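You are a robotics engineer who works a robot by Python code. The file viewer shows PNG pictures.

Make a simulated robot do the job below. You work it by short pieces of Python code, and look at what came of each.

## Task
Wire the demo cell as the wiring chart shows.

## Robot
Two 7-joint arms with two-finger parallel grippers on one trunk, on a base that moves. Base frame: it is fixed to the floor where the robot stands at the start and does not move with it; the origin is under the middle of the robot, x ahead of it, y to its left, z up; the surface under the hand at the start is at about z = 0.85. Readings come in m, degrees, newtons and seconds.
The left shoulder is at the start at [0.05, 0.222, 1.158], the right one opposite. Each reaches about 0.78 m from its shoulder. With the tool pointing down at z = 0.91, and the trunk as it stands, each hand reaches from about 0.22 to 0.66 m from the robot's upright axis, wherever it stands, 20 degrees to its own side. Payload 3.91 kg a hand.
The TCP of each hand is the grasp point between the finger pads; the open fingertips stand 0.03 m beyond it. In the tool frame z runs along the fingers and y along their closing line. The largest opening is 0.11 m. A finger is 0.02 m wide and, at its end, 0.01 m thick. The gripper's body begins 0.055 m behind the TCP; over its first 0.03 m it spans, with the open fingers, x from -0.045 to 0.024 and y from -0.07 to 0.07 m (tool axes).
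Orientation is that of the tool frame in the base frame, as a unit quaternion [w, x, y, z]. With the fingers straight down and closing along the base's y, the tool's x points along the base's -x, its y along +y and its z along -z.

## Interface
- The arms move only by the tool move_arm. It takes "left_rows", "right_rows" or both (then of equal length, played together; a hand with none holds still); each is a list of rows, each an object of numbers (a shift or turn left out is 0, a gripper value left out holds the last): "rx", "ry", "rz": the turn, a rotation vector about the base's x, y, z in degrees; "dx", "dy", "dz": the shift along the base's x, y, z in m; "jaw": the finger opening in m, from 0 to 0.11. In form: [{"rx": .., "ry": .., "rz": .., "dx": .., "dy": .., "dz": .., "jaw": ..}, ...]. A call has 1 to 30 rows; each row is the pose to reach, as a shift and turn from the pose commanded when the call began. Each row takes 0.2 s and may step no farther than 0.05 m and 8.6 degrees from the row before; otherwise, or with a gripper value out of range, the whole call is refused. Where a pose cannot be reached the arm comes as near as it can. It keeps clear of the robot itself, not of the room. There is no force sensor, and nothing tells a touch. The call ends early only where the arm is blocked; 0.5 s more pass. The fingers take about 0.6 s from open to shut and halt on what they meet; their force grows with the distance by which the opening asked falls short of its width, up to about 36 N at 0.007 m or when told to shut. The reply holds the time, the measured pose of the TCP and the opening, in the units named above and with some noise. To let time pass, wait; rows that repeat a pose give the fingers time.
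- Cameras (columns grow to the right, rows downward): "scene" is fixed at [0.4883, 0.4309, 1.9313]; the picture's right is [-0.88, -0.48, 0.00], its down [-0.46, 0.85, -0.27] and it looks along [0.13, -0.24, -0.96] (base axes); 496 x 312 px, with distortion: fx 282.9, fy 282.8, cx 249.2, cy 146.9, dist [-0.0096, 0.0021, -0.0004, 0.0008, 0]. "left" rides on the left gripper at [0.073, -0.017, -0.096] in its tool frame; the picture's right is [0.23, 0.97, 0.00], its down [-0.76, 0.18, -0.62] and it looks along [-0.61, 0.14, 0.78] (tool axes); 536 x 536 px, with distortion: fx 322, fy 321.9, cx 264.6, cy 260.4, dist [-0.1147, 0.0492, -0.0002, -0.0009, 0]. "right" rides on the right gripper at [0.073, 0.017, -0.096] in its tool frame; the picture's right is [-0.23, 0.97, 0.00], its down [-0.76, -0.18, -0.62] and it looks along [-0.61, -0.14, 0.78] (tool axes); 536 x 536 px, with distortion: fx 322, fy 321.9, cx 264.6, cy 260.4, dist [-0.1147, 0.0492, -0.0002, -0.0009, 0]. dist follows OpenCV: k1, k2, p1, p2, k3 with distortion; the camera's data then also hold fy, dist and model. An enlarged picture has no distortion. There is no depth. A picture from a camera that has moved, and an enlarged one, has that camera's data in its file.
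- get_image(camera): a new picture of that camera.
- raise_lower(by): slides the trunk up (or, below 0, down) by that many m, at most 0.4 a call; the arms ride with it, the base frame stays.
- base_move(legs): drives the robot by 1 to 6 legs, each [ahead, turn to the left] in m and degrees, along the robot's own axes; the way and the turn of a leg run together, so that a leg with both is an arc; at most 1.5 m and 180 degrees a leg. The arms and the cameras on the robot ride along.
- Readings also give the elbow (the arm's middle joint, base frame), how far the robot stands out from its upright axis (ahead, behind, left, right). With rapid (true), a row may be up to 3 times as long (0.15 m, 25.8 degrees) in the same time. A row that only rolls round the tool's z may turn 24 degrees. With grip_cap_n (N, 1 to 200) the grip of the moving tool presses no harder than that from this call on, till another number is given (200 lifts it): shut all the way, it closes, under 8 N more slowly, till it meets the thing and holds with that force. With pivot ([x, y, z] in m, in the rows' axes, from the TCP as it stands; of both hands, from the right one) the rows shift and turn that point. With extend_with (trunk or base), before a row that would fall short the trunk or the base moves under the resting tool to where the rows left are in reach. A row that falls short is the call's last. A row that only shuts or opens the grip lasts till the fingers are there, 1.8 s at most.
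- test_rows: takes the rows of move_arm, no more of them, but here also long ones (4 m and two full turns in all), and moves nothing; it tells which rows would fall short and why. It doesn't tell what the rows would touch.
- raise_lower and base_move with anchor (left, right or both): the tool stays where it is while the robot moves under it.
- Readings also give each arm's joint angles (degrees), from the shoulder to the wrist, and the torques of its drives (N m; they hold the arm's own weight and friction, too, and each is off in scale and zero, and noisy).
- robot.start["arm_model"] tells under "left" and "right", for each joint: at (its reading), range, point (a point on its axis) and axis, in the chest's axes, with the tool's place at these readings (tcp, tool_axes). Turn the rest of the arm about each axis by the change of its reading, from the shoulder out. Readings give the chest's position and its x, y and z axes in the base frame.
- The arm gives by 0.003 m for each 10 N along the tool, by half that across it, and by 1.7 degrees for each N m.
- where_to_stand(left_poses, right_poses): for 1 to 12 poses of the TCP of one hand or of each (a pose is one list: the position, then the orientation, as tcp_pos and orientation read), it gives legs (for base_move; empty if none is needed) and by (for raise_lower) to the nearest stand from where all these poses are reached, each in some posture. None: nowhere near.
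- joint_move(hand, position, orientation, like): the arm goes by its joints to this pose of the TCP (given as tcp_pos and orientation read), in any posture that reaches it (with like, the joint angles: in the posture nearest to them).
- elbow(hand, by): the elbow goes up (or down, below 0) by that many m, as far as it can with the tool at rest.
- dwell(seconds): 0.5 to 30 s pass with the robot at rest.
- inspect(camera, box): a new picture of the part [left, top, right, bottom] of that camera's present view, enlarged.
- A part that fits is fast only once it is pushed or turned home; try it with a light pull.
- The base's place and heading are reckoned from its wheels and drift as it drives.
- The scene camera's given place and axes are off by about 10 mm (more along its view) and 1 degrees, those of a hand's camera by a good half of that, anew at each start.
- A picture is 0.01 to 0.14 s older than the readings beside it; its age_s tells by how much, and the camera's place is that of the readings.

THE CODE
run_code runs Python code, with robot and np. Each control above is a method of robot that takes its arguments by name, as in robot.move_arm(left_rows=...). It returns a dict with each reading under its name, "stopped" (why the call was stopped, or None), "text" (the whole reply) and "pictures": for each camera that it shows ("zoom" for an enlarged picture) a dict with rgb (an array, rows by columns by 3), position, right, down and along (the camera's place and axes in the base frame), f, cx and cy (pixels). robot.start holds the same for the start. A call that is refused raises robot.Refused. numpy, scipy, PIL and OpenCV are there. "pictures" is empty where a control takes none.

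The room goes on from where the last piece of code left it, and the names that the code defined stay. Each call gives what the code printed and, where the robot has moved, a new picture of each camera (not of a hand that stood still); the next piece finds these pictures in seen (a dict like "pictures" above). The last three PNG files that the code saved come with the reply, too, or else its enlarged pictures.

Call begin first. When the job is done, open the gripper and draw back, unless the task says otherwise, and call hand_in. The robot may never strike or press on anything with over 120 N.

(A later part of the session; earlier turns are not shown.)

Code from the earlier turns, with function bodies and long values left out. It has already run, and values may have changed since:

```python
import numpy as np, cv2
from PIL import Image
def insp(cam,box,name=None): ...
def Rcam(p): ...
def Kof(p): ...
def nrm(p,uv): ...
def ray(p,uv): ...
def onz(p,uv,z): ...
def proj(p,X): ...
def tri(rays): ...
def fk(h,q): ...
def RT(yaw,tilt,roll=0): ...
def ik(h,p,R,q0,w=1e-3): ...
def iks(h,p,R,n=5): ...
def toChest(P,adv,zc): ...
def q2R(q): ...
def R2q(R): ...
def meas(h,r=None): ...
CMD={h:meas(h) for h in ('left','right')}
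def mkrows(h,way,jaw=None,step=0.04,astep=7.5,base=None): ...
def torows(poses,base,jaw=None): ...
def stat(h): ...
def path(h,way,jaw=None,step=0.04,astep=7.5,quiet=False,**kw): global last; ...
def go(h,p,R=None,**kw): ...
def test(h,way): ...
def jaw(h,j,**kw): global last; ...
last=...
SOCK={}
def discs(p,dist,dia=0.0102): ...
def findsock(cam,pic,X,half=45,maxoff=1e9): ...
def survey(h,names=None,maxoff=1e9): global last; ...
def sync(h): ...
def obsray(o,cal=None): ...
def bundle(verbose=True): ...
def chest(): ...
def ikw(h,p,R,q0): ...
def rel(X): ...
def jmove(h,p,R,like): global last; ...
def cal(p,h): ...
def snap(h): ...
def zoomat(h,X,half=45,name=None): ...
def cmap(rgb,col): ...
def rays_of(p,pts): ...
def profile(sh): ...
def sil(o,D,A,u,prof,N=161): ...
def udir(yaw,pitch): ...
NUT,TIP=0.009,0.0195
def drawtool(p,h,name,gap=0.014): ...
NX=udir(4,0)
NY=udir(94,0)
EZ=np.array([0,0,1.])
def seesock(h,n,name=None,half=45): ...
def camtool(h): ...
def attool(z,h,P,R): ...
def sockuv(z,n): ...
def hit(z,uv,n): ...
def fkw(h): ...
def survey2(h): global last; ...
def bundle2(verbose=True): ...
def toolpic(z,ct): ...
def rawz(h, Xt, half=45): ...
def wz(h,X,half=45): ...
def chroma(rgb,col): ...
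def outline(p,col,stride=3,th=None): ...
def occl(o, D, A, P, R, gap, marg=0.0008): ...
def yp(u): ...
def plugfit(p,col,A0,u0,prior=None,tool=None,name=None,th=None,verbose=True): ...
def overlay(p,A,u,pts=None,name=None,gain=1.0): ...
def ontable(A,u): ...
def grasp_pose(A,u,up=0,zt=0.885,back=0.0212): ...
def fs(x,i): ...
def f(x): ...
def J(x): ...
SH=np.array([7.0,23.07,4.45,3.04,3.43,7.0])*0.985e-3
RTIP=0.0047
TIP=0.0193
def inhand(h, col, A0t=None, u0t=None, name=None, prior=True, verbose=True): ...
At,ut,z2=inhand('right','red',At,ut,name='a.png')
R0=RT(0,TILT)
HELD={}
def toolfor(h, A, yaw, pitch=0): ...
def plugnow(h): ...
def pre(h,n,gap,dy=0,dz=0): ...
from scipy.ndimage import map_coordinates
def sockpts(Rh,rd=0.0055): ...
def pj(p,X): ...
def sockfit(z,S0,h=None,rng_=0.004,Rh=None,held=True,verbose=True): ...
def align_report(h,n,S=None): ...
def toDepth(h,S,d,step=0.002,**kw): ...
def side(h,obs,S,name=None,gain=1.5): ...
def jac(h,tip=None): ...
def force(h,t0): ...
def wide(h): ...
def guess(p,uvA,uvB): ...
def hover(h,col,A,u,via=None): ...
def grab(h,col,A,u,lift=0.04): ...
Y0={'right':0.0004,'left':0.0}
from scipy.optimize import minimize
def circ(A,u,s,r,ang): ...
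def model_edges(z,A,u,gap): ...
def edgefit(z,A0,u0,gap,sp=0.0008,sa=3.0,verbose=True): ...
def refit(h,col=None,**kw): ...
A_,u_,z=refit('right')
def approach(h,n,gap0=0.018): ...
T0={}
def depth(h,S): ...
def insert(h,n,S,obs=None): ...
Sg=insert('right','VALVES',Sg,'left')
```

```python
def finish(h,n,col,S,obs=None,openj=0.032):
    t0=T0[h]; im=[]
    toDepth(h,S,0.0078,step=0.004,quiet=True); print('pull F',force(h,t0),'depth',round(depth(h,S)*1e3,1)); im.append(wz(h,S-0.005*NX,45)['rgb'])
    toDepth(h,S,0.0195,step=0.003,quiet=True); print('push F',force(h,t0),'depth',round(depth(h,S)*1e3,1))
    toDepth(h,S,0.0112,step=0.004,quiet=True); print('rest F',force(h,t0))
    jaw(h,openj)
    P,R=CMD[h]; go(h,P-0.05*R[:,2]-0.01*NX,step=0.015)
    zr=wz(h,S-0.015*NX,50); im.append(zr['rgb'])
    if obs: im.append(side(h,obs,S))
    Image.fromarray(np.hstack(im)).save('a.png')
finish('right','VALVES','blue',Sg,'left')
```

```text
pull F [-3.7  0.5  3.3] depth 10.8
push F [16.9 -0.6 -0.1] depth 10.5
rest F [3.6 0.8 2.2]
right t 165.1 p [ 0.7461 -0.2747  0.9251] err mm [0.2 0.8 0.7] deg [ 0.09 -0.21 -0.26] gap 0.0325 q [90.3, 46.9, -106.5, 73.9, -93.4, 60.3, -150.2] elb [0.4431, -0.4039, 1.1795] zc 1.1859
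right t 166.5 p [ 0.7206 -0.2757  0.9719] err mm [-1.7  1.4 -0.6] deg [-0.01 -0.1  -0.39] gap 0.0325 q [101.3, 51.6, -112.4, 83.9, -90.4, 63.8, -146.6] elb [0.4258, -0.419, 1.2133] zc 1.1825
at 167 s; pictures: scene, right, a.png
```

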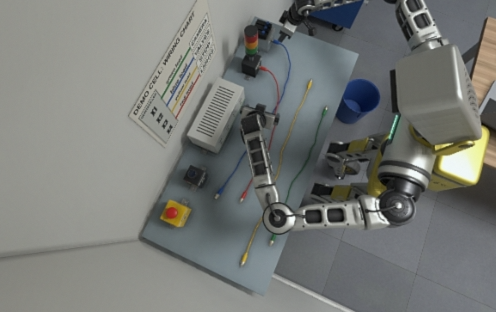

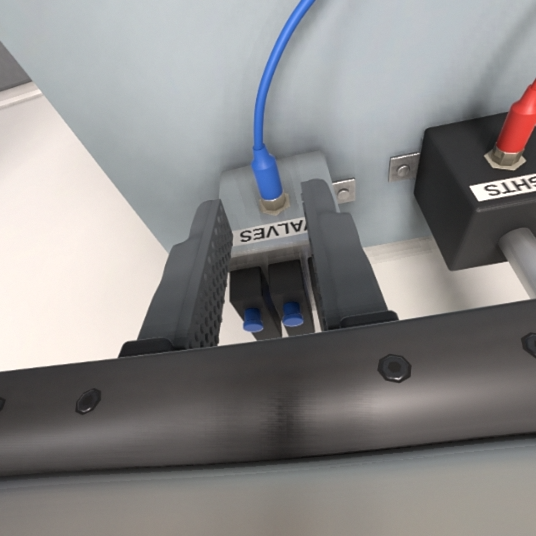

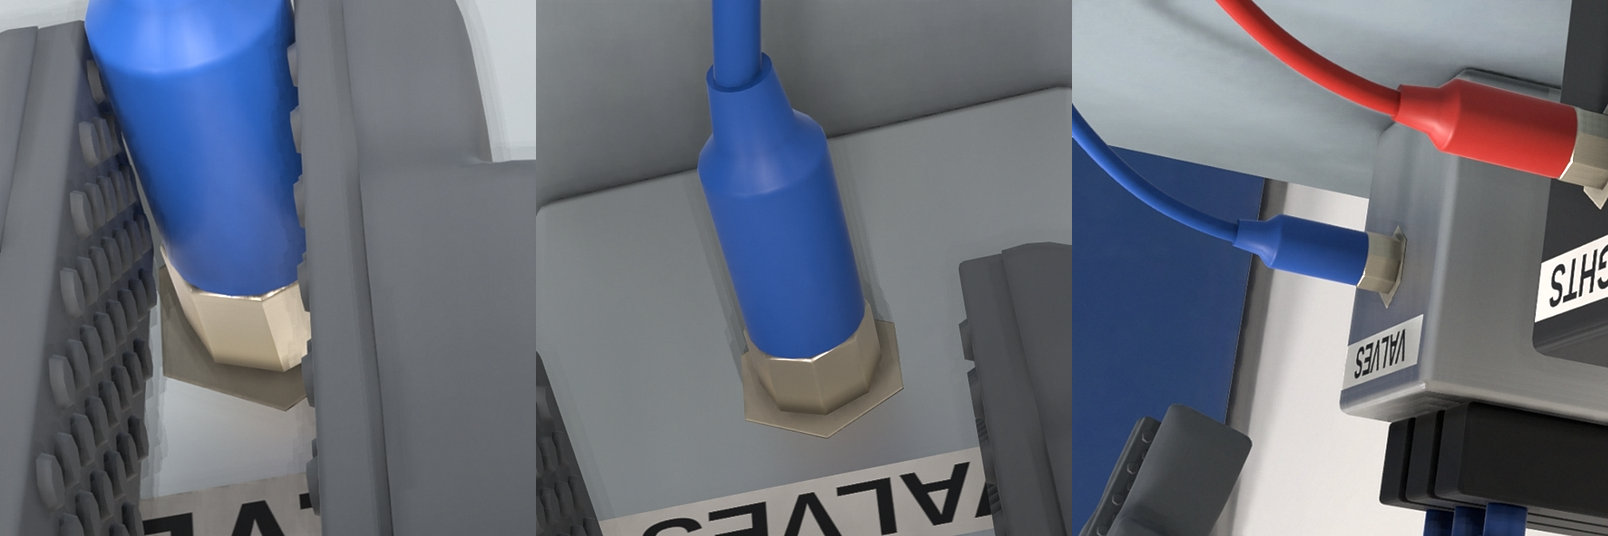

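```python
go('right',(0.62,-0.26,1.04),RT(4,20))
path('left',[((0.62,0.15,1.04),RT(-50,25)),((0.58,0.24,1.08),RT(4,0))])
insp('scene',[170,40,350,280],'a.png')
```

```text
right t 167.8 p [ 0.6197 -0.2603  1.0401] err mm [-0.3 -0.3  0.1] deg [-0.02  0.06  0.07] gap 0.0325 q [112.4, 67.6, -109.5, 115.3, -96.8, 74.0, -131.6] elb [0.3527, -0.4709, 1.2285] zc 1.1825
left t 170.9 p [0.5807 0.2397 1.0798] err mm [ 0.7 -0.3 -0.2] deg [-0.12  0.11  0.24] gap 0.1094 q [101.5, 46.3, -88.7, 99.5, 99.8, -98.0, 54.3] elb [0.3821, 0.4466, 1.2268] zc 1.1806
at 171 s; pictures: scene, right, left, a.png
```

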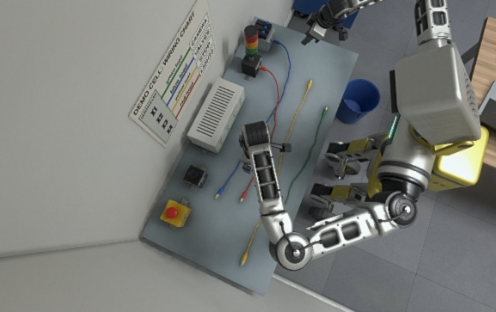

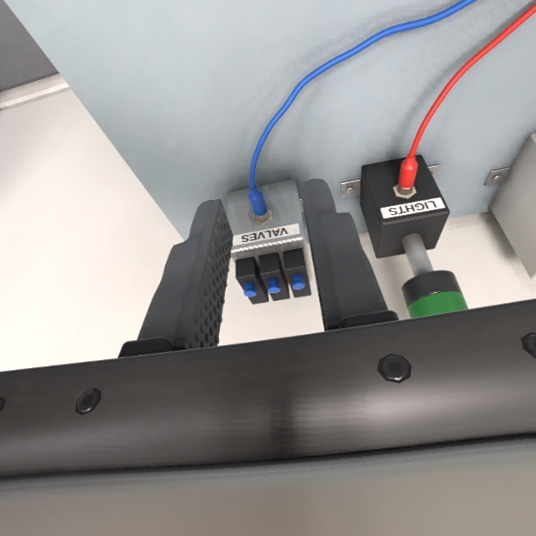

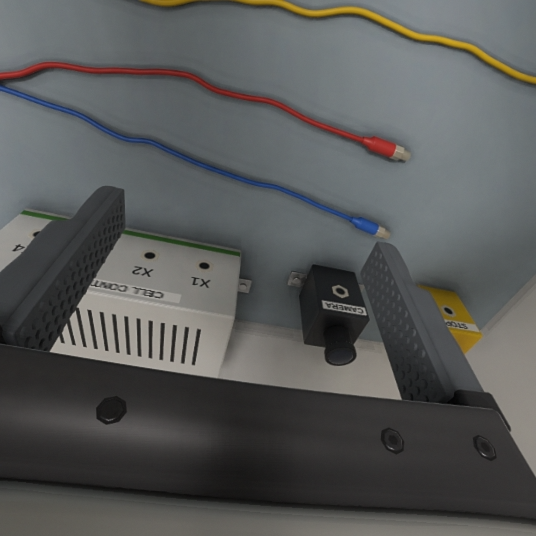

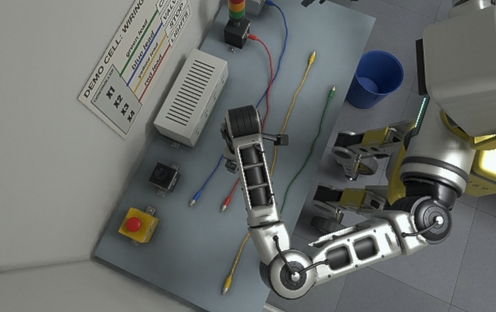

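```python
w=wide('left')
A,u=guess(w,(394,151),(364,141)); Ab,ub=guess(w,(378,230),(352,220))
P,R=grasp_pose(A,u,0.075)
test('left',[(P,R),grasp_pose(A,u,0)])
A,u=hover('left','red',A,u)
```

```text
guess [0.5678 0.3748 0.859 ] (np.float64(91.39386266631917), np.float64(0.0)) 0.03321159718545501
guess [0.6559 0.4056 0.859 ] (np.float64(85.6264365592391), np.float64(0.0)) 0.03532161582544741
every row is in reach
left t 174.1 p [0.5693 0.3525 0.9142] err mm [ 1.  -1.1 -0.8] deg [ 0.12  0.04 -0.23] gap 0.0397 q [86.1, 53.2, -101.9, 101.0, 70.9, -90.5, 137.6] elb [0.3606, 0.4713, 1.1668] zc 1.1831
fit red [566.48 373.12 857.63  90.67   0.13] n 125 of 184 rms mm 0.039
fit red [566.5  372.97 857.76  90.65   0.12] n 146 of 201 rms mm 0.035
at 174 s; pictures: scene, left, a.png
```

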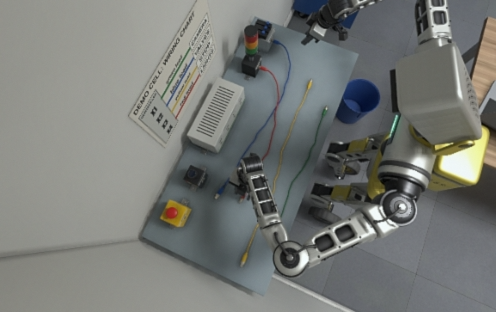

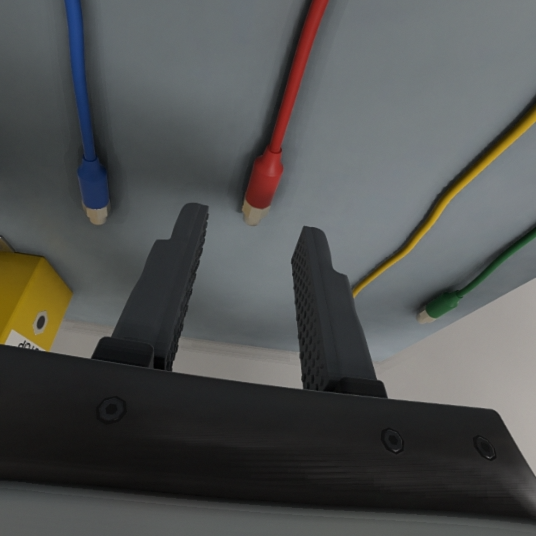

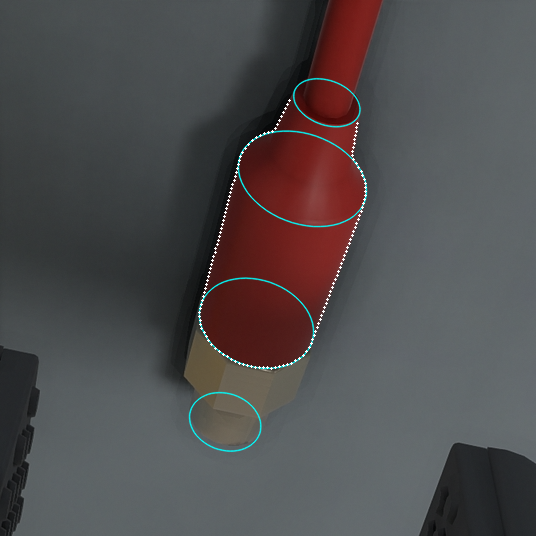

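```python
grasp_pose.__defaults__=(0,0.8845,0.0212)
grab('left','red',A,u)
```

```text
left t 175.7 p [0.5676 0.3522 0.8835] err mm [ 0.9  0.4 -1. ] deg [0.03 0.03 0.1 ] gap 0.0337 q [82.4, 52.2, -102.9, 99.6, 68.1, -87.1, 138.4] elb [0.3599, 0.4672, 1.1529] zc 1.1831
fit red [ 20.49  -0.66 -26.72  -0.26   0.12] n 160 of 208 rms mm 0.029
left t 176.3 p [0.5676 0.3522 0.8834] err mm [ 0.9  0.4 -1.1] deg [0.03 0.03 0.1 ] gap 0.0123 q [82.4, 52.2, -102.9, 99.6, 68.1, -87.1, 138.4] elb [0.3599, 0.4672, 1.1529] zc 1.1831
left t 177.3 p [0.5664 0.3511 0.9245] err mm [-0.3 -0.7  0. ] deg [0.03 0.03 0.1 ] gap 0.0123 q [86.1, 53.9, -100.1, 102.2, 71.1, -92.2, 137.1] elb [0.3559, 0.4729, 1.1675] zc 1.183
edgefit [ 20.61  -0.39 -26.64  -0.19   0.38] tip [ 39.9   -0.45 -26.51] score 3.94 141
at 177 s; pictures: scene, left, a.png
```

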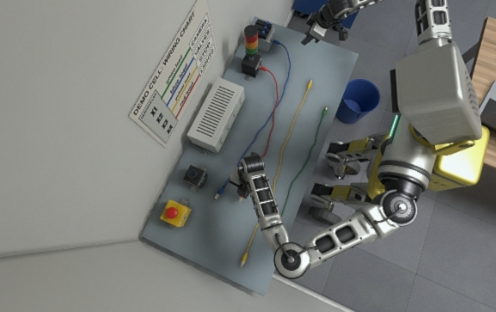

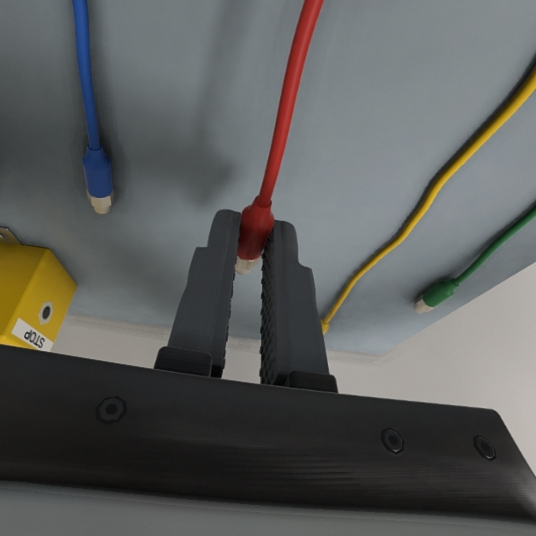

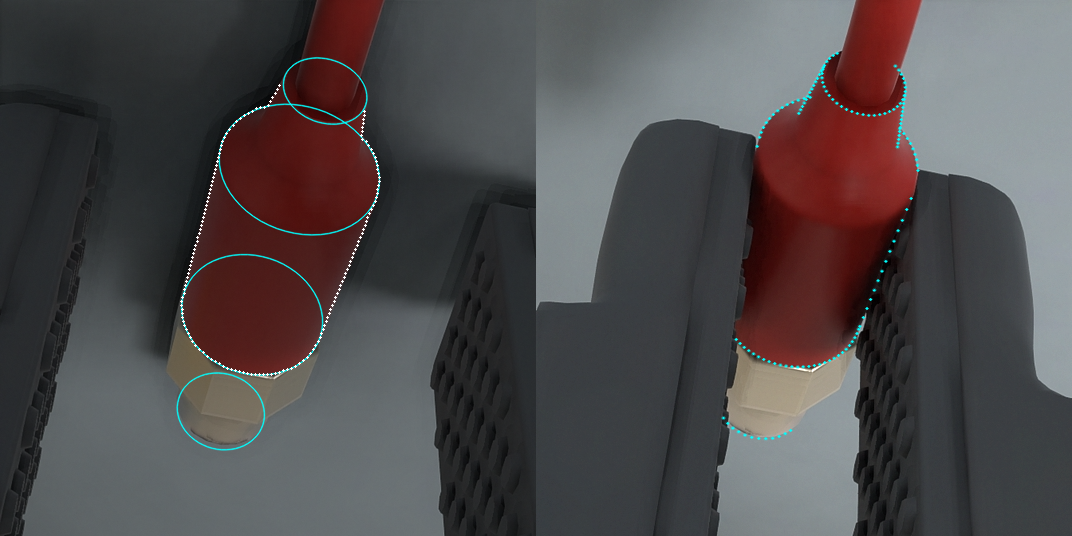

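```python
Y0['left']=-0.0004
path('left',[toolfor('left',(0.63,0.335,0.905),45),toolfor('left',(0.685,0.26,0.905),4),toolfor('left',(0.695,0.14,0.903),-10),toolfor('left',(0.695,0.045,0.90),-5)],step=0.02,astep=6)
insp('scene',[170,40,350,280],'a.png')
```

```text
left t 183.0 p [0.6762 0.0472 0.9271] err mm [1.5 0.1 0.3] deg [-0.07 -0.21 -0.2 ] gap 0.0123 q [82.3, 13.6, -93.9, 81.0, 65.7, -73.5, 62.7] elb [0.468, 0.3005, 1.141] zc 1.1831
at 183 s; pictures: scene, left, a.png
```

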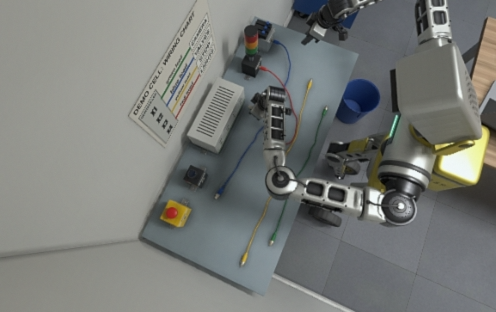

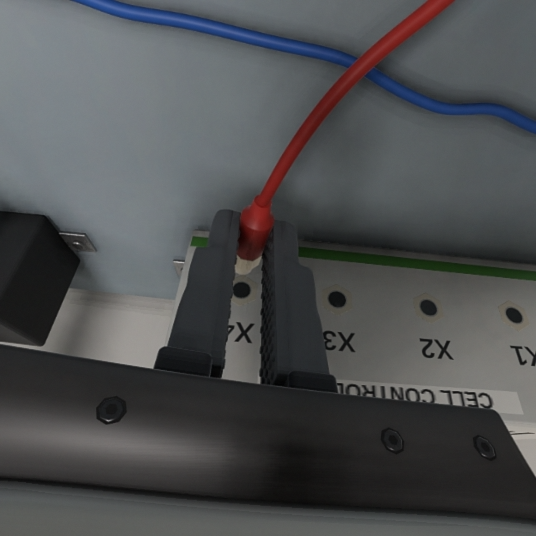

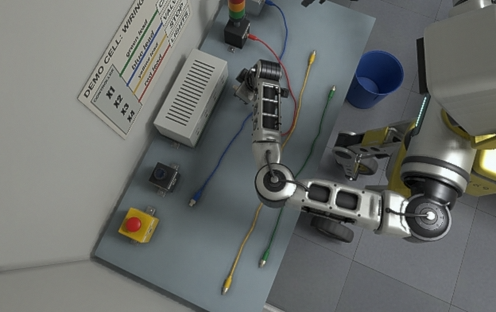

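```python
go('left',*pre('left','X4',0.018),step=0.01,astep=5)
Sg=approach('left','X4')
```

```text
left t 183.9 p [0.6939 0.0409 0.9228] err mm [ 1.2 -0.8  0. ] deg [-0.06 -0.1   0.22] gap 0.0123 q [81.5, 8.7, -93.4, 73.0, 64.8, -75.4, 68.7] elb [0.473, 0.2763, 1.1384] zc 1.1831
edgefit [ 20.31  -0.32 -26.54   0.19   0.21] tip [ 39.61  -0.26 -26.47] score 3.56 140
socket off mm [-0.55 -0.25] vis 40 score 5.34 median 3.27
  own cam: gap 14.0  dy -0.55 dz -0.25
left t 185.4 p [0.708  0.044  0.9226] err mm [2.1 1.8 0.2] deg [ 0.05 -0.02 -0.08] gap 0.0123 q [81.3, 7.5, -92.9, 68.7, 65.4, -74.3, 65.2] elb [0.4753, 0.2682, 1.1388] zc 1.1831
edgefit [ 20.11  -0.28 -26.41   0.32   0.1 ] tip [ 39.41  -0.17 -26.38] score 3.88 141
socket off mm [-0.75  0.15] vis 34 score 5.34 median 3.38
  own cam: gap 5.2  dy -0.84 dz 0.06
at 185 s; pictures: scene, left, a.png
```

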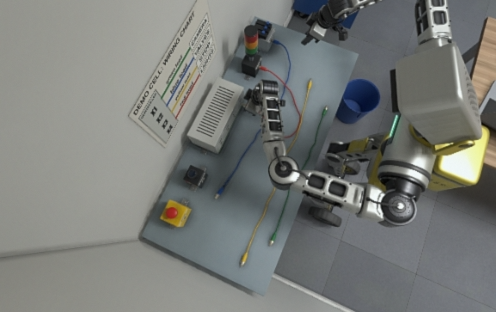

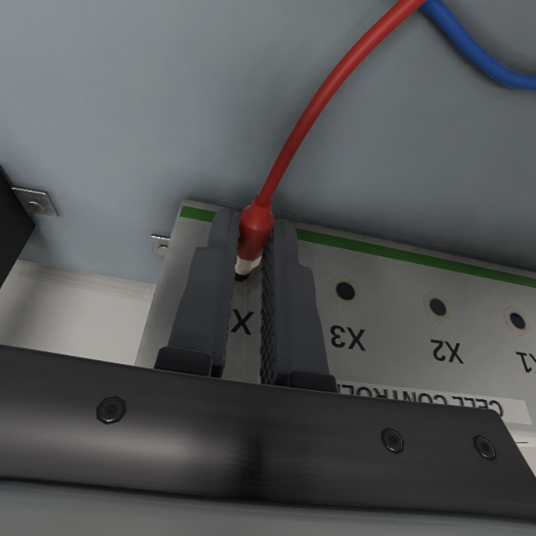

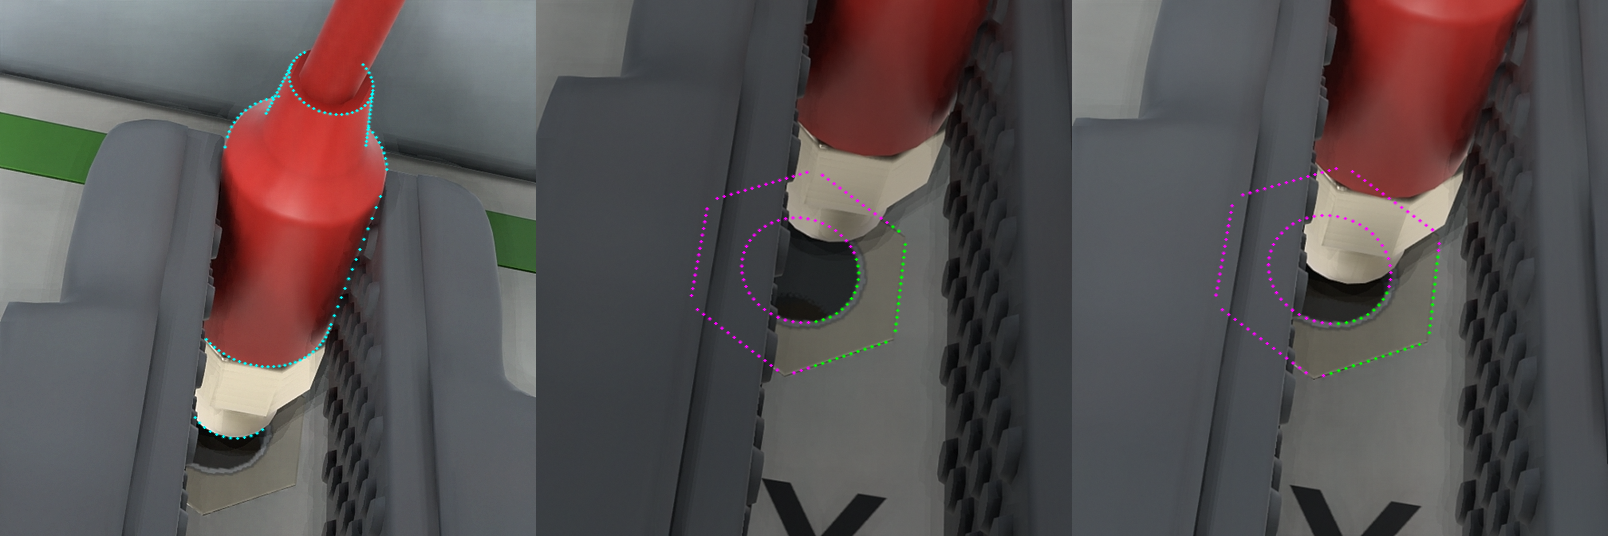

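```python
Sg=insert('left','X4',Sg)
```

```text
socket off mm [1.65 0.4 ] vis 29 score 5.44 median 3.47
  own cam: gap 2.0  dy 1.65 dz 0.40
cmd 2.0  measured depth 0.8 F [ 1.6 -0.2  0.1]
cmd 5.0  measured depth 3.4 F [ 3.9 -0.3  0. ]
cmd 8.0  measured depth 5.3 F [ 6.7 -0.1  0.5]
cmd 11.0  measured depth 6.4 F [11.  -1.2 -0.3]
cmd 14.0  measured depth 9.3 F [10.3 -1.8 -0.5]
cmd 17.0  measured depth 10.2 F [13.6 -1.5 -0.9]
cmd 19.5  measured depth 10.2 F [18.3 -2.9 -1.5]
cmd 21.5  measured depth 10.3 F [23.3 -4.3 -4. ]
at 191 s; pictures: scene, left, a.png
```

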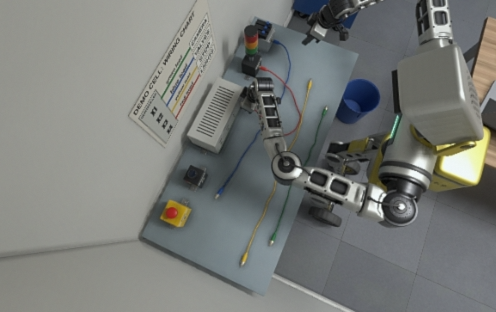

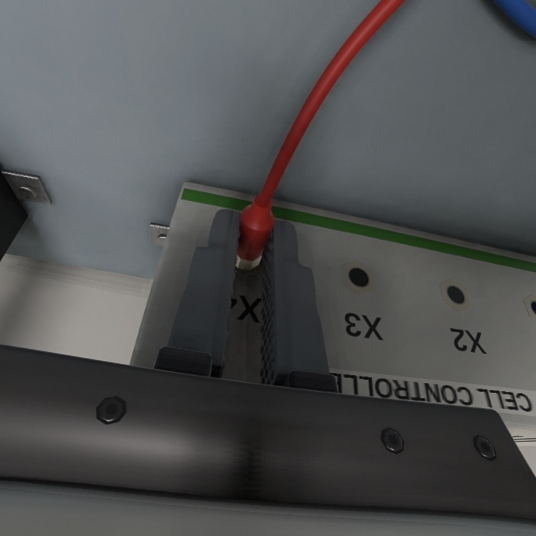

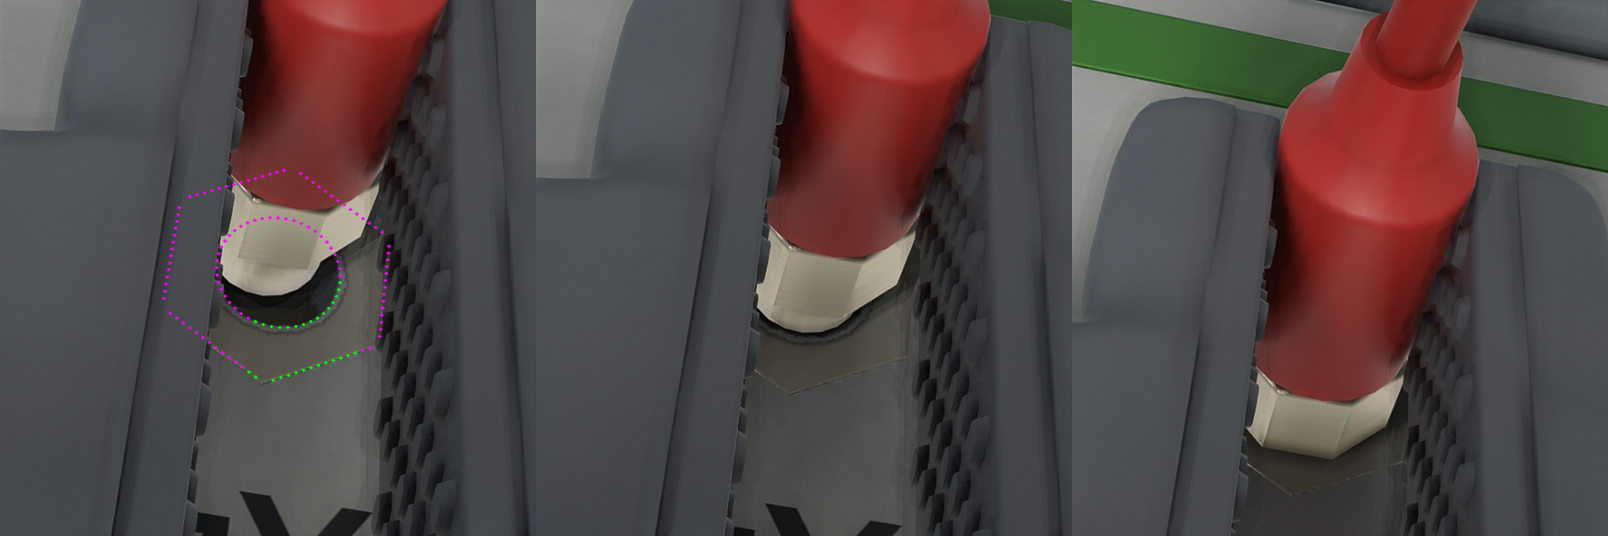

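```python
finish('left','X4','red',Sg)
path('left',[((0.62,0.10,1.03),RT(4,15)),((0.54,0.14,1.10),RT(4,0))],jaw=0.11)
```

```text
pull F [-3.2  1.   0.8] depth 11.2
push F [17.5 -3.  -2.3] depth 10.7
rest F [2.6 0.3 0.4]
left t 195.3 p [0.7216 0.044  0.9232] err mm [-0.6  0.3  0.6] deg [0.04 0.09 0.05] gap 0.0324 q [81.3, 5.5, -92.8, 63.3, 66.3, -72.9, 61.8] elb [0.4769, 0.2611, 1.1369] zc 1.1848
left t 196.6 p [0.6951 0.0432 0.9691] err mm [-0.1  1.3 -0.6] deg [-0.07  0.09  0.03] gap 0.0324 q [85.3, 9.5, -90.2, 74.6, 67.6, -79.7, 67.0] elb [0.4733, 0.282, 1.1621] zc 1.1848
left t 198.2 p [0.5395 0.1397 1.1011] err mm [-0.5 -0.3  1.1] deg [ 0.12 -0.23 -0.1 ] gap 0.11 q [97.5, 33.9, -79.3, 106.5, 100.2, -102.4, 74.3] elb [0.4262, 0.3989, 1.2219] zc 1.1884
at 198 s; pictures: scene, left, a.png
```

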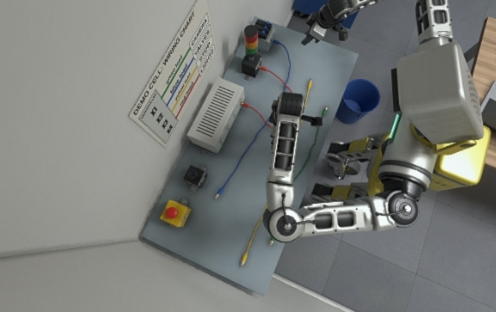

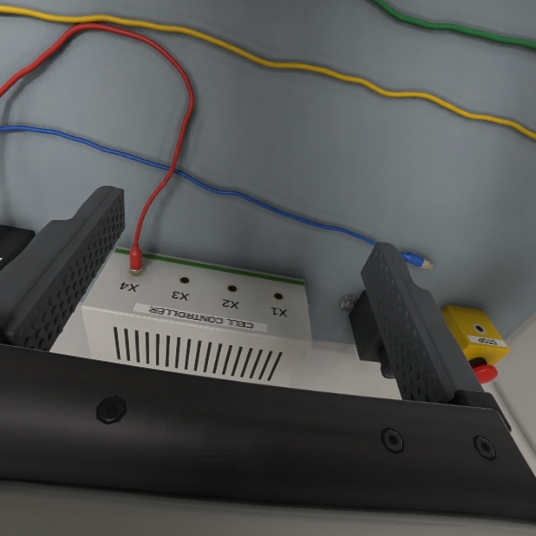

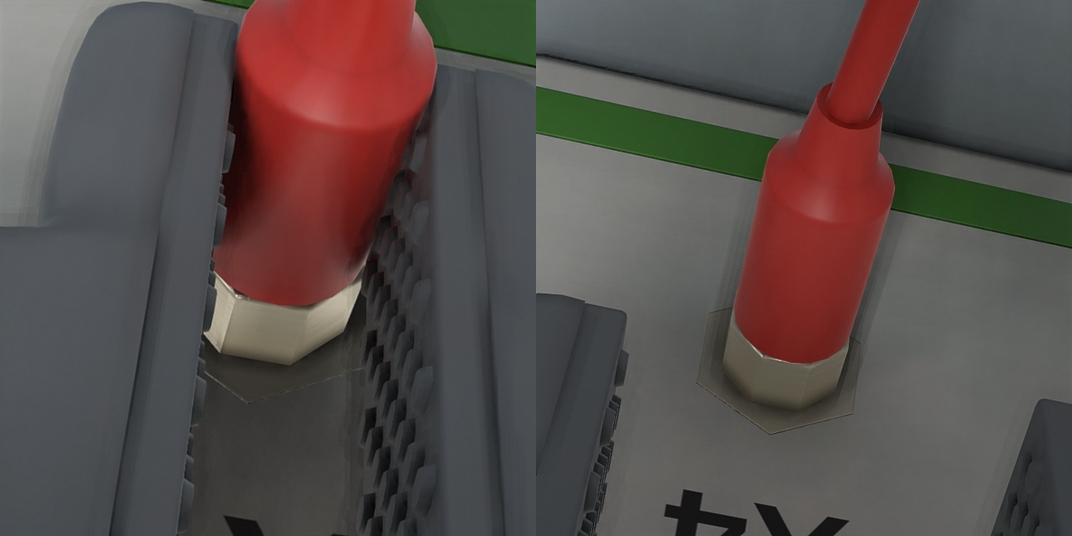

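```python
go('left',(0.60,0.36,1.02),RT(4,10))
w=wide('left')
zc=wz('left',SOCK['CAMERA']+np.array([0,0,0.01]),80); Image.fromarray(np.clip(zc['rgb']*1.6,0,255).astype(np.uint8)).save('a.png')
```

```text
left t 200.0 p [0.5982 0.3587 1.0193] err mm [-1.8 -1.3 -0.7] deg [ 0.01  0.36 -0.32] gap 0.11 q [84.9, 63.0, -79.9, 100.3, 82.8, -88.2, 36.6] elb [0.3159, 0.4958, 1.1769] zc 1.1883
at 200 s; pictures: scene, left, a.png
```

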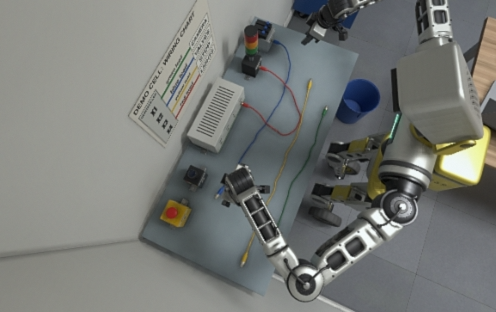

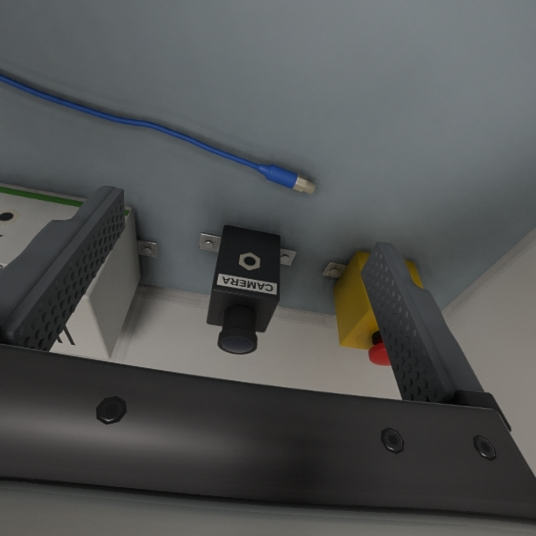

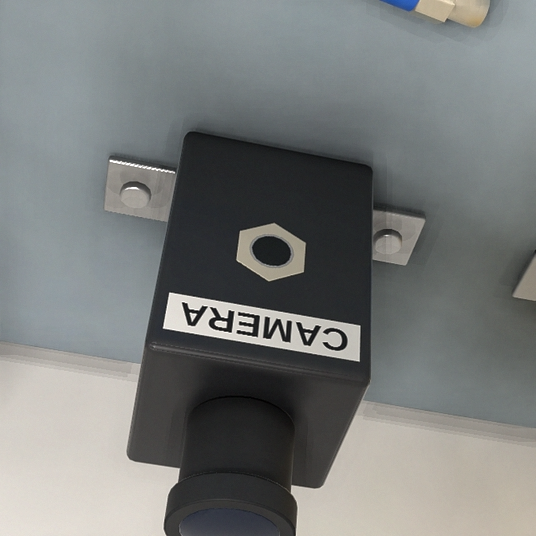

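```python
def onface(p,uv,n,back=0):
    a,D=ray(p,uv); return a+D*((SOCK[n]+back*NX-a)@NX)/(D@NX)
for uv in [(148,345),(369,382),(186,133),(372,167)]: print(onface(zc,uv,'CAMERA'))
ztop=onface(zc,(260,364),'CAMERA')[2]+0.001
print('lens base front',onz(zc,(240,397),ztop),'back corner',onz(zc,(130,458),ztop)); print('lens top',onface(w,(237,344),'CAMERA',0.028))
A,u=guess(w,(296,182),(262,169))
P,R=grasp_pose(A,u,0)
for xt in (-0.045,0.024): print(P+R@np.array([xt,0.07,-0.055]),P+R@np.array([xt,-0.07,-0.055]))
```

```text
[0.7276 0.3557 0.9376]
[0.7236 0.4126 0.9373]
[0.7276 0.355  0.8589]
[0.7236 0.4123 0.8575]
lens base front [0.7404 0.3826 0.9385] back corner [0.782  0.3603 0.9385]
lens top [0.7535 0.3859 0.9687]
guess [0.6572 0.4038 0.859 ] (np.float64(84.80488934797434), np.float64(0.0)) 0.03166951758314457
[0.5877 0.4124 0.9516] [0.7271 0.3997 0.9516]
[0.5818 0.3478 0.928 ] [0.7213 0.3352 0.928 ]
at 200 s; pictures: none, as the robot has not moved
```

```python
off=-0.013*udir(yp(u)[0]-90,0)
P,R=grasp_pose(A,u,0.03)
path('left',[(P+off*2+[0,0,0.06],R),(P+off,R)],jaw=0.052)
z=wz('left',A-0.008*u,65); A,u=plugfit(z,'blue',A,u,ontable,name='a.png')
P,R=grasp_pose(A,u,0.0)
print(P+off+R@np.array([0.024,-0.07,-0.055]),P+off+R@np.array([-0.045,-0.07,-0.055]))
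```

```text
left t 203.6 p [0.6418 0.384  0.9162] err mm [-0.5  0.1  1.7] deg [0.06 0.09 0.02] gap 0.0523 q [79.0, 46.7, -89.9, 80.9, 65.8, -90.1, 116.9] elb [0.3807, 0.446, 1.139] zc 1.183
fit blue [656.18 401.51 856.96  83.94  -0.11] n 138 of 185 rms mm 0.034
[0.7062 0.3331 0.928 ] [0.7131 0.3976 0.9516]
at 204 s; pictures: scene, left, a.png
```

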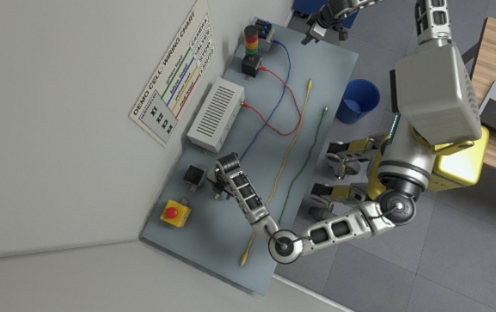

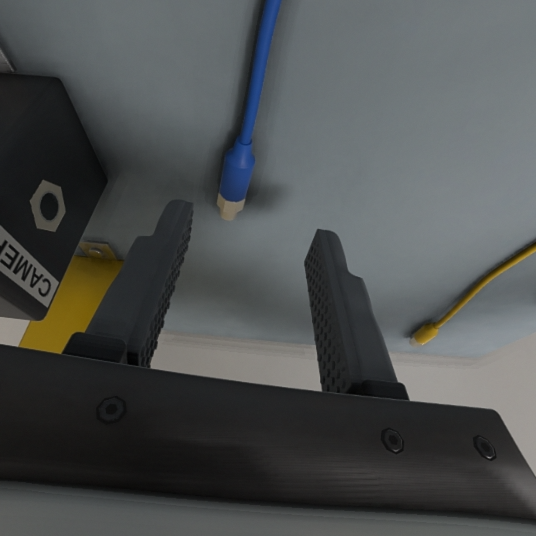

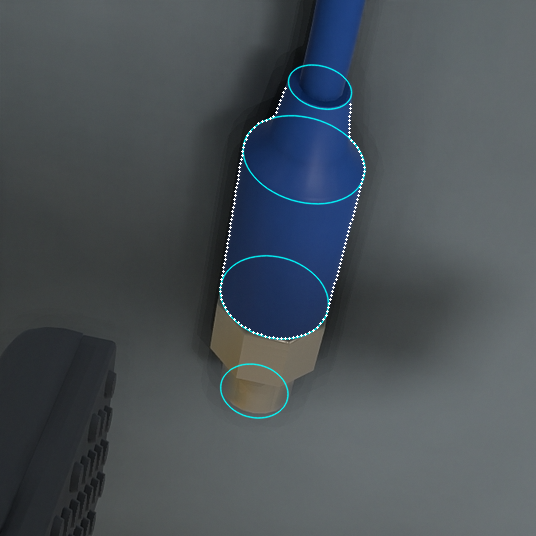

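```python
go('left',P+off,R,step=0.008)
last=robot.move_arm(left_rows=[{'jaw':j} for j in (0.044,0.036,0.028,0.021,0.016,0.016,0.016)]); stat('left')
jaw('left',0.034)
A2=A+off
z=wz('left',A2-0.008*u,60); A2,u2=plugfit(z,'blue',A2,u,ontable,tool=(*CMD['left'],0.034),name='a.png')
```

```text
left t 204.8 p [0.6403 0.3819 0.8849] err mm [-0.7  0.3  0.4] deg [-0.1   0.1  -0.09] gap 0.0523 q [75.7, 45.7, -90.5, 79.7, 63.9, -86.7, 117.1] elb [0.384, 0.4406, 1.1279] zc 1.183
left t 207.2 p [0.6402 0.382  0.8848] err mm [-0.8  0.4  0.3] deg [-0.09  0.13 -0.25] gap 0.0162 q [75.7, 45.7, -90.5, 79.7, 63.9, -86.7, 117.1] elb [0.384, 0.4406, 1.1279] zc 1.183
left t 207.8 p [0.6402 0.382  0.8849] err mm [-0.8  0.4  0.4] deg [-0.09  0.13 -0.25] gap 0.0343 q [75.7, 45.7, -90.5, 79.7, 63.9, -86.7, 117.1] elb [0.384, 0.4406, 1.1279] zc 1.183
fit blue [643.22 400.75 857.01  87.41  -0.  ] n 143 of 198 rms mm 0.159
at 208 s; pictures: scene, left, a.png
```

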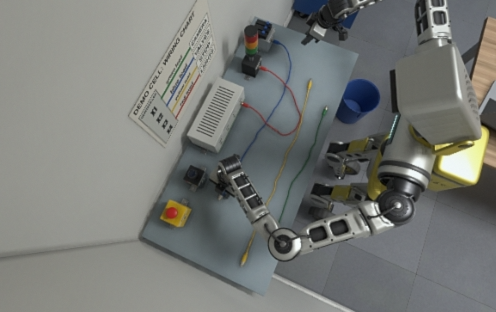

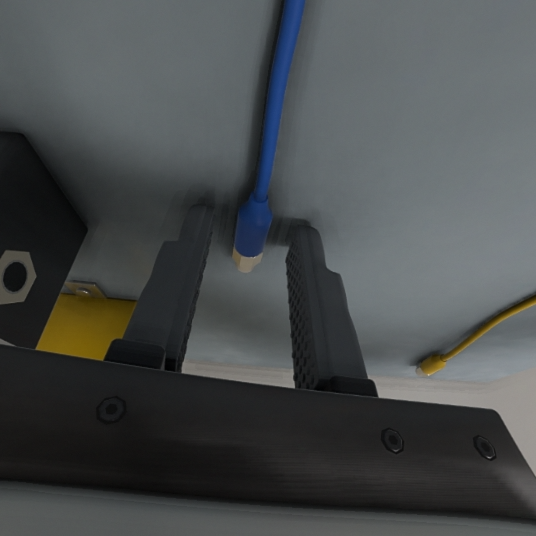

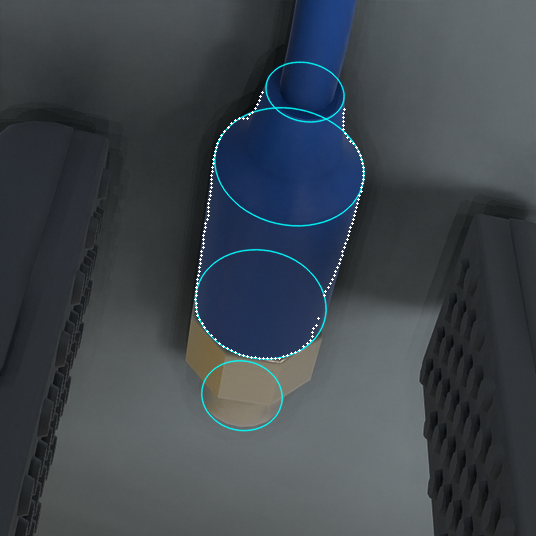

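```python
grasp_pose.__defaults__=(0,0.8843,0.0212)
grab('left','blue',A2,udir(86,0))
```

```text
left t 209.2 p [0.641  0.3782 0.884 ] err mm [-0.7 -1.4 -0.3] deg [-0.03  0.17 -0.25] gap 0.0343 q [75.3, 44.9, -89.8, 78.8, 63.9, -87.5, 118.8] elb [0.3856, 0.4402, 1.1277] zc 1.183
fit blue [ 21.79   0.11 -27.08   1.46   0.13] n 154 of 214 rms mm 0.187
left t 209.8 p [0.641  0.3782 0.8841] err mm [-0.7 -1.4 -0.2] deg [-0.03  0.17 -0.25] gap 0.0122 q [75.4, 44.9, -89.8, 78.8, 63.9, -87.5, 118.8] elb [0.3856, 0.4402, 1.1277] zc 1.183
left t 211.4 p [0.6413 0.3799 0.9237] err mm [-0.4  0.3 -0.6] deg [-0.03  0.17 -0.25] gap 0.0122 q [79.3, 46.3, -89.0, 81.2, 66.0, -91.7, 118.1] elb [0.3845, 0.4453, 1.1453] zc 1.1843
edgefit [ 22.11  -0.43 -26.73  -0.34   0.14] tip [ 41.41  -0.54 -26.68] score 3.8 141
at 211 s; pictures: scene, left, a.png
```

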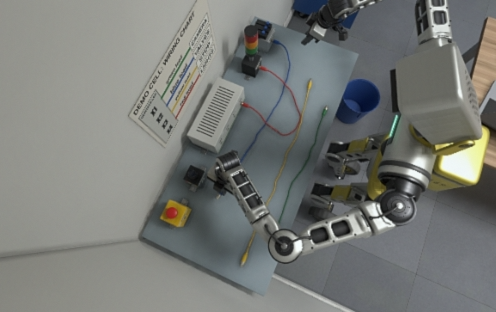

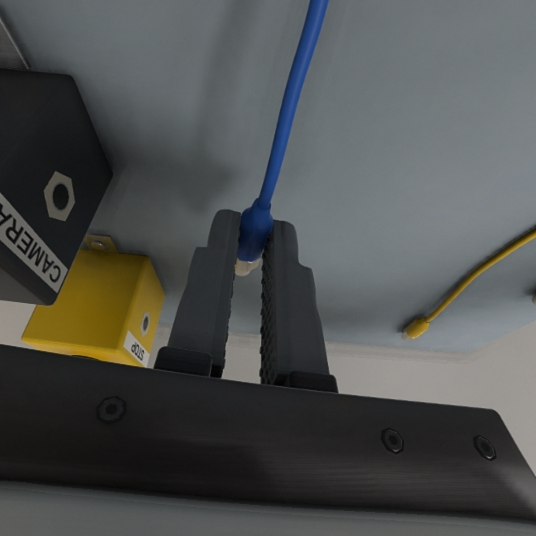

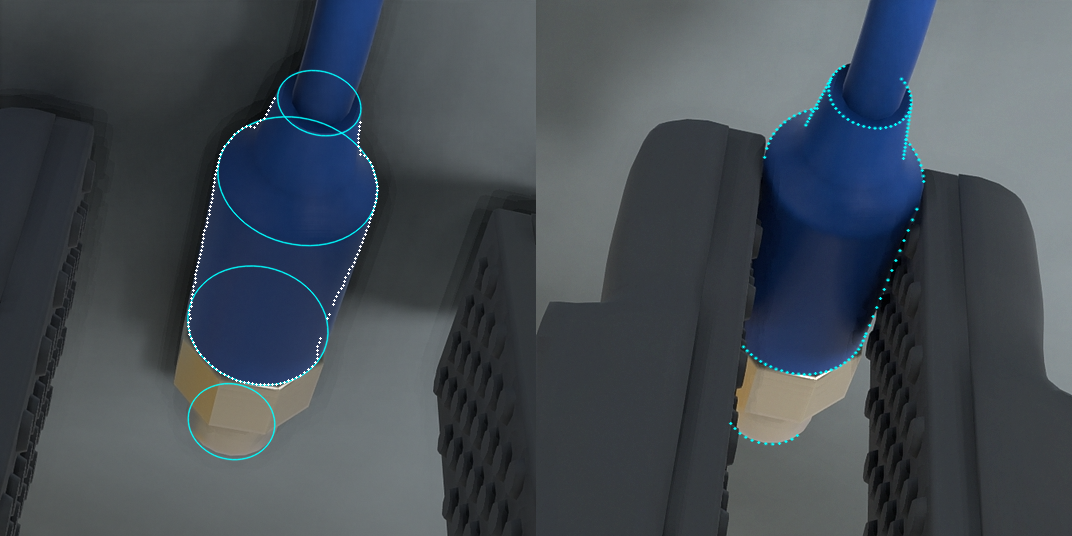

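```python
path('left',[toolfor('left',(0.645,0.375,0.903),50),toolfor('left',(0.678,0.30,0.903),4),toolfor('left',(0.688,0.22,0.902),-10),toolfor('left',(0.69,0.162,0.899),-3),pre('left','X2',0.018)],step=0.02,astep=6)
Sg=approach('left','X2')
```

```text
left t 216.6 p [0.6812 0.1606 0.9215] err mm [-1.  -0.5 -1.5] deg [-0.12 -0.09 -0.29] gap 0.0122 q [81.1, 29.5, -92.8, 87.8, 64.8, -72.9, 62.9] elb [0.4391, 0.3793, 1.1423] zc 1.1843
edgefit [ 21.84  -0.33 -26.59   0.18   0.08] tip [ 41.14  -0.27 -26.56] score 3.35 140
socket off mm [-1.2  0.8] vis 38 score 5.46 median 3.32
  own cam: gap 14.0  dy -1.20 dz 0.80
left t 217.9 p [0.6964 0.1596 0.9236] err mm [ 0.9 -1.4 -0.1] deg [-0.02 -0.02  0.25] gap 0.0122 q [81.0, 27.9, -92.2, 83.7, 65.6, -72.4, 60.3] elb [0.4432, 0.3712, 1.142] zc 1.1843
edgefit [ 21.71  -0.33 -26.49   0.19   0.05] tip [ 41.01  -0.27 -26.48] score 3.76 140
socket off mm [ 1.35 -0.45] vis 28 score 5.79 median 3.59
  own cam: gap 5.1  dy 1.35 dz -0.53
at 218 s; pictures: scene, left, a.png
```

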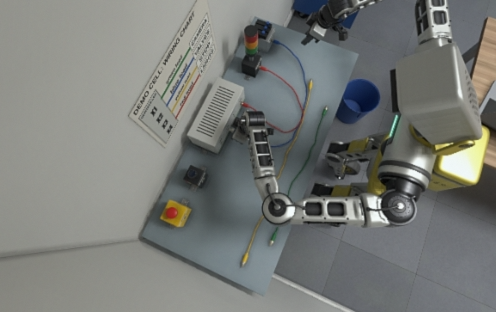

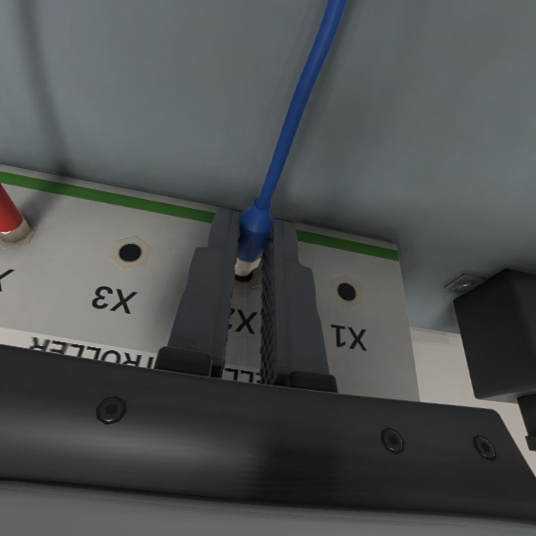

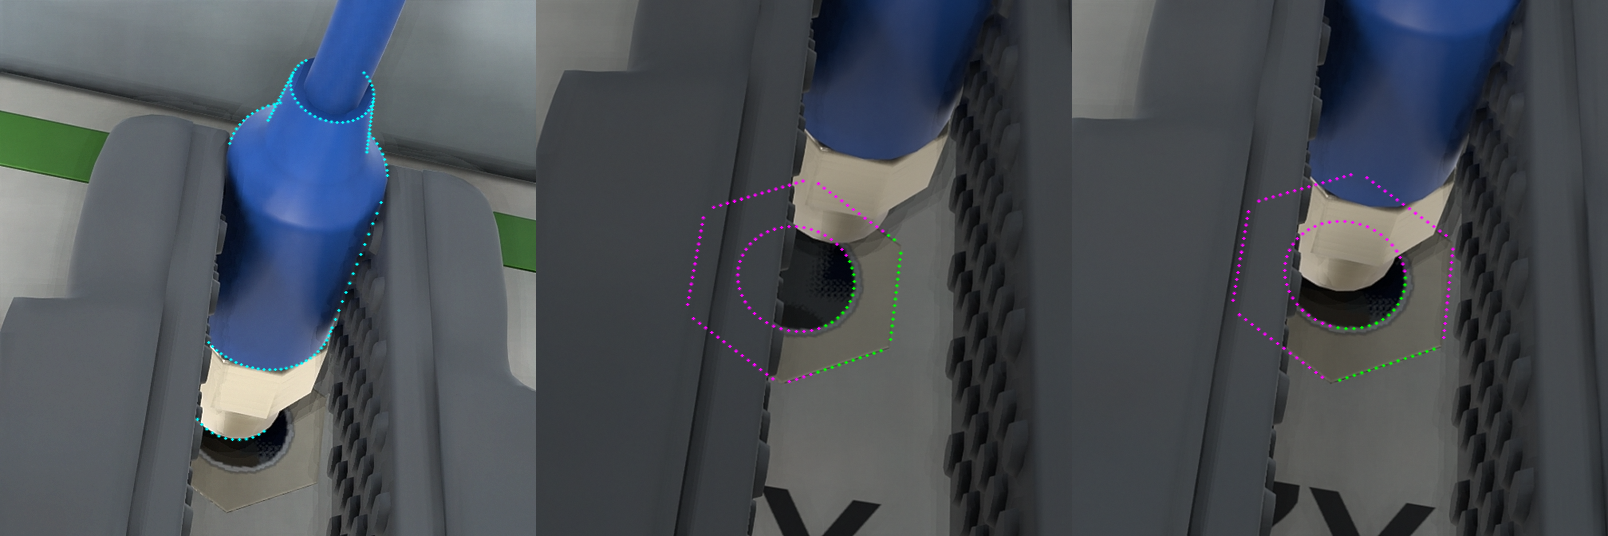

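```python
def insert(h,n,S,obs=None):
    for k in range(4):
        toDepth(h,S,-0.003+0.0004*k,quiet=True); t0=np.array(last[h+'_joint torques']); T0[h]=t0
        S2,e,zs=align_report(h,n,S); ims=[zs['sv']]
        S=S+0.55*(S2-S)
        if np.hypot(e@NY,e[2])<0.0008: break
    if np.hypot(e@NY,e[2])>0.0018: Image.fromarray(zs['sv']).save('a.png'); raise RuntimeError('not aligned')
    for d in (0.002,0.005,0.008,0.011,0.014,0.017,0.0195,0.0215):
        toDepth(h,S,d,quiet=True); F=force(h,t0); dm=depth(h,S)
        print('cmd %.1f  measured depth %.1f'%(d*1e3,dm*1e3),'F',F)
        if d==0.005: ims.append(wz(h,S,45)['rgb'])
        if d<=0.0081 and F[0]>13: print('JAM?'); break
        if F[0]>23: break
    ims.append(wz(h,S-0.005*NX,45)['rgb'])
    Image.fromarray(np.hstack(ims)).save('a.png')
    return S
Sg=insert('left','X2',Sg-0.0005*NY)
```

```text
socket off mm [-0.2 -0.7] vis 30 score 5.04 median 3.24
  own cam: gap 3.0  dy -0.20 dz -0.70
cmd 2.0  measured depth 0.5 F [ 0.4 -0.2 -0. ]
cmd 5.0  measured depth 3.0 F [ 2.7 -0.5  0.1]
cmd 8.0  measured depth 4.1 F [ 6.9 -1.3 -0.7]
cmd 11.0  measured depth 6.0 F [10.1 -2.4 -1.2]
cmd 14.0  measured depth 9.2 F [ 8.9 -2.  -1.3]
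cmd 17.0  measured depth 11.3 F [12.9 -2.5 -3.5]
cmd 19.5  measured depth 11.4 F [17.4 -3.5 -4.1]
cmd 21.5  measured depth 11.4 F [21.6 -4.2 -4.6]
at 224 s; pictures: scene, left, a.png
```

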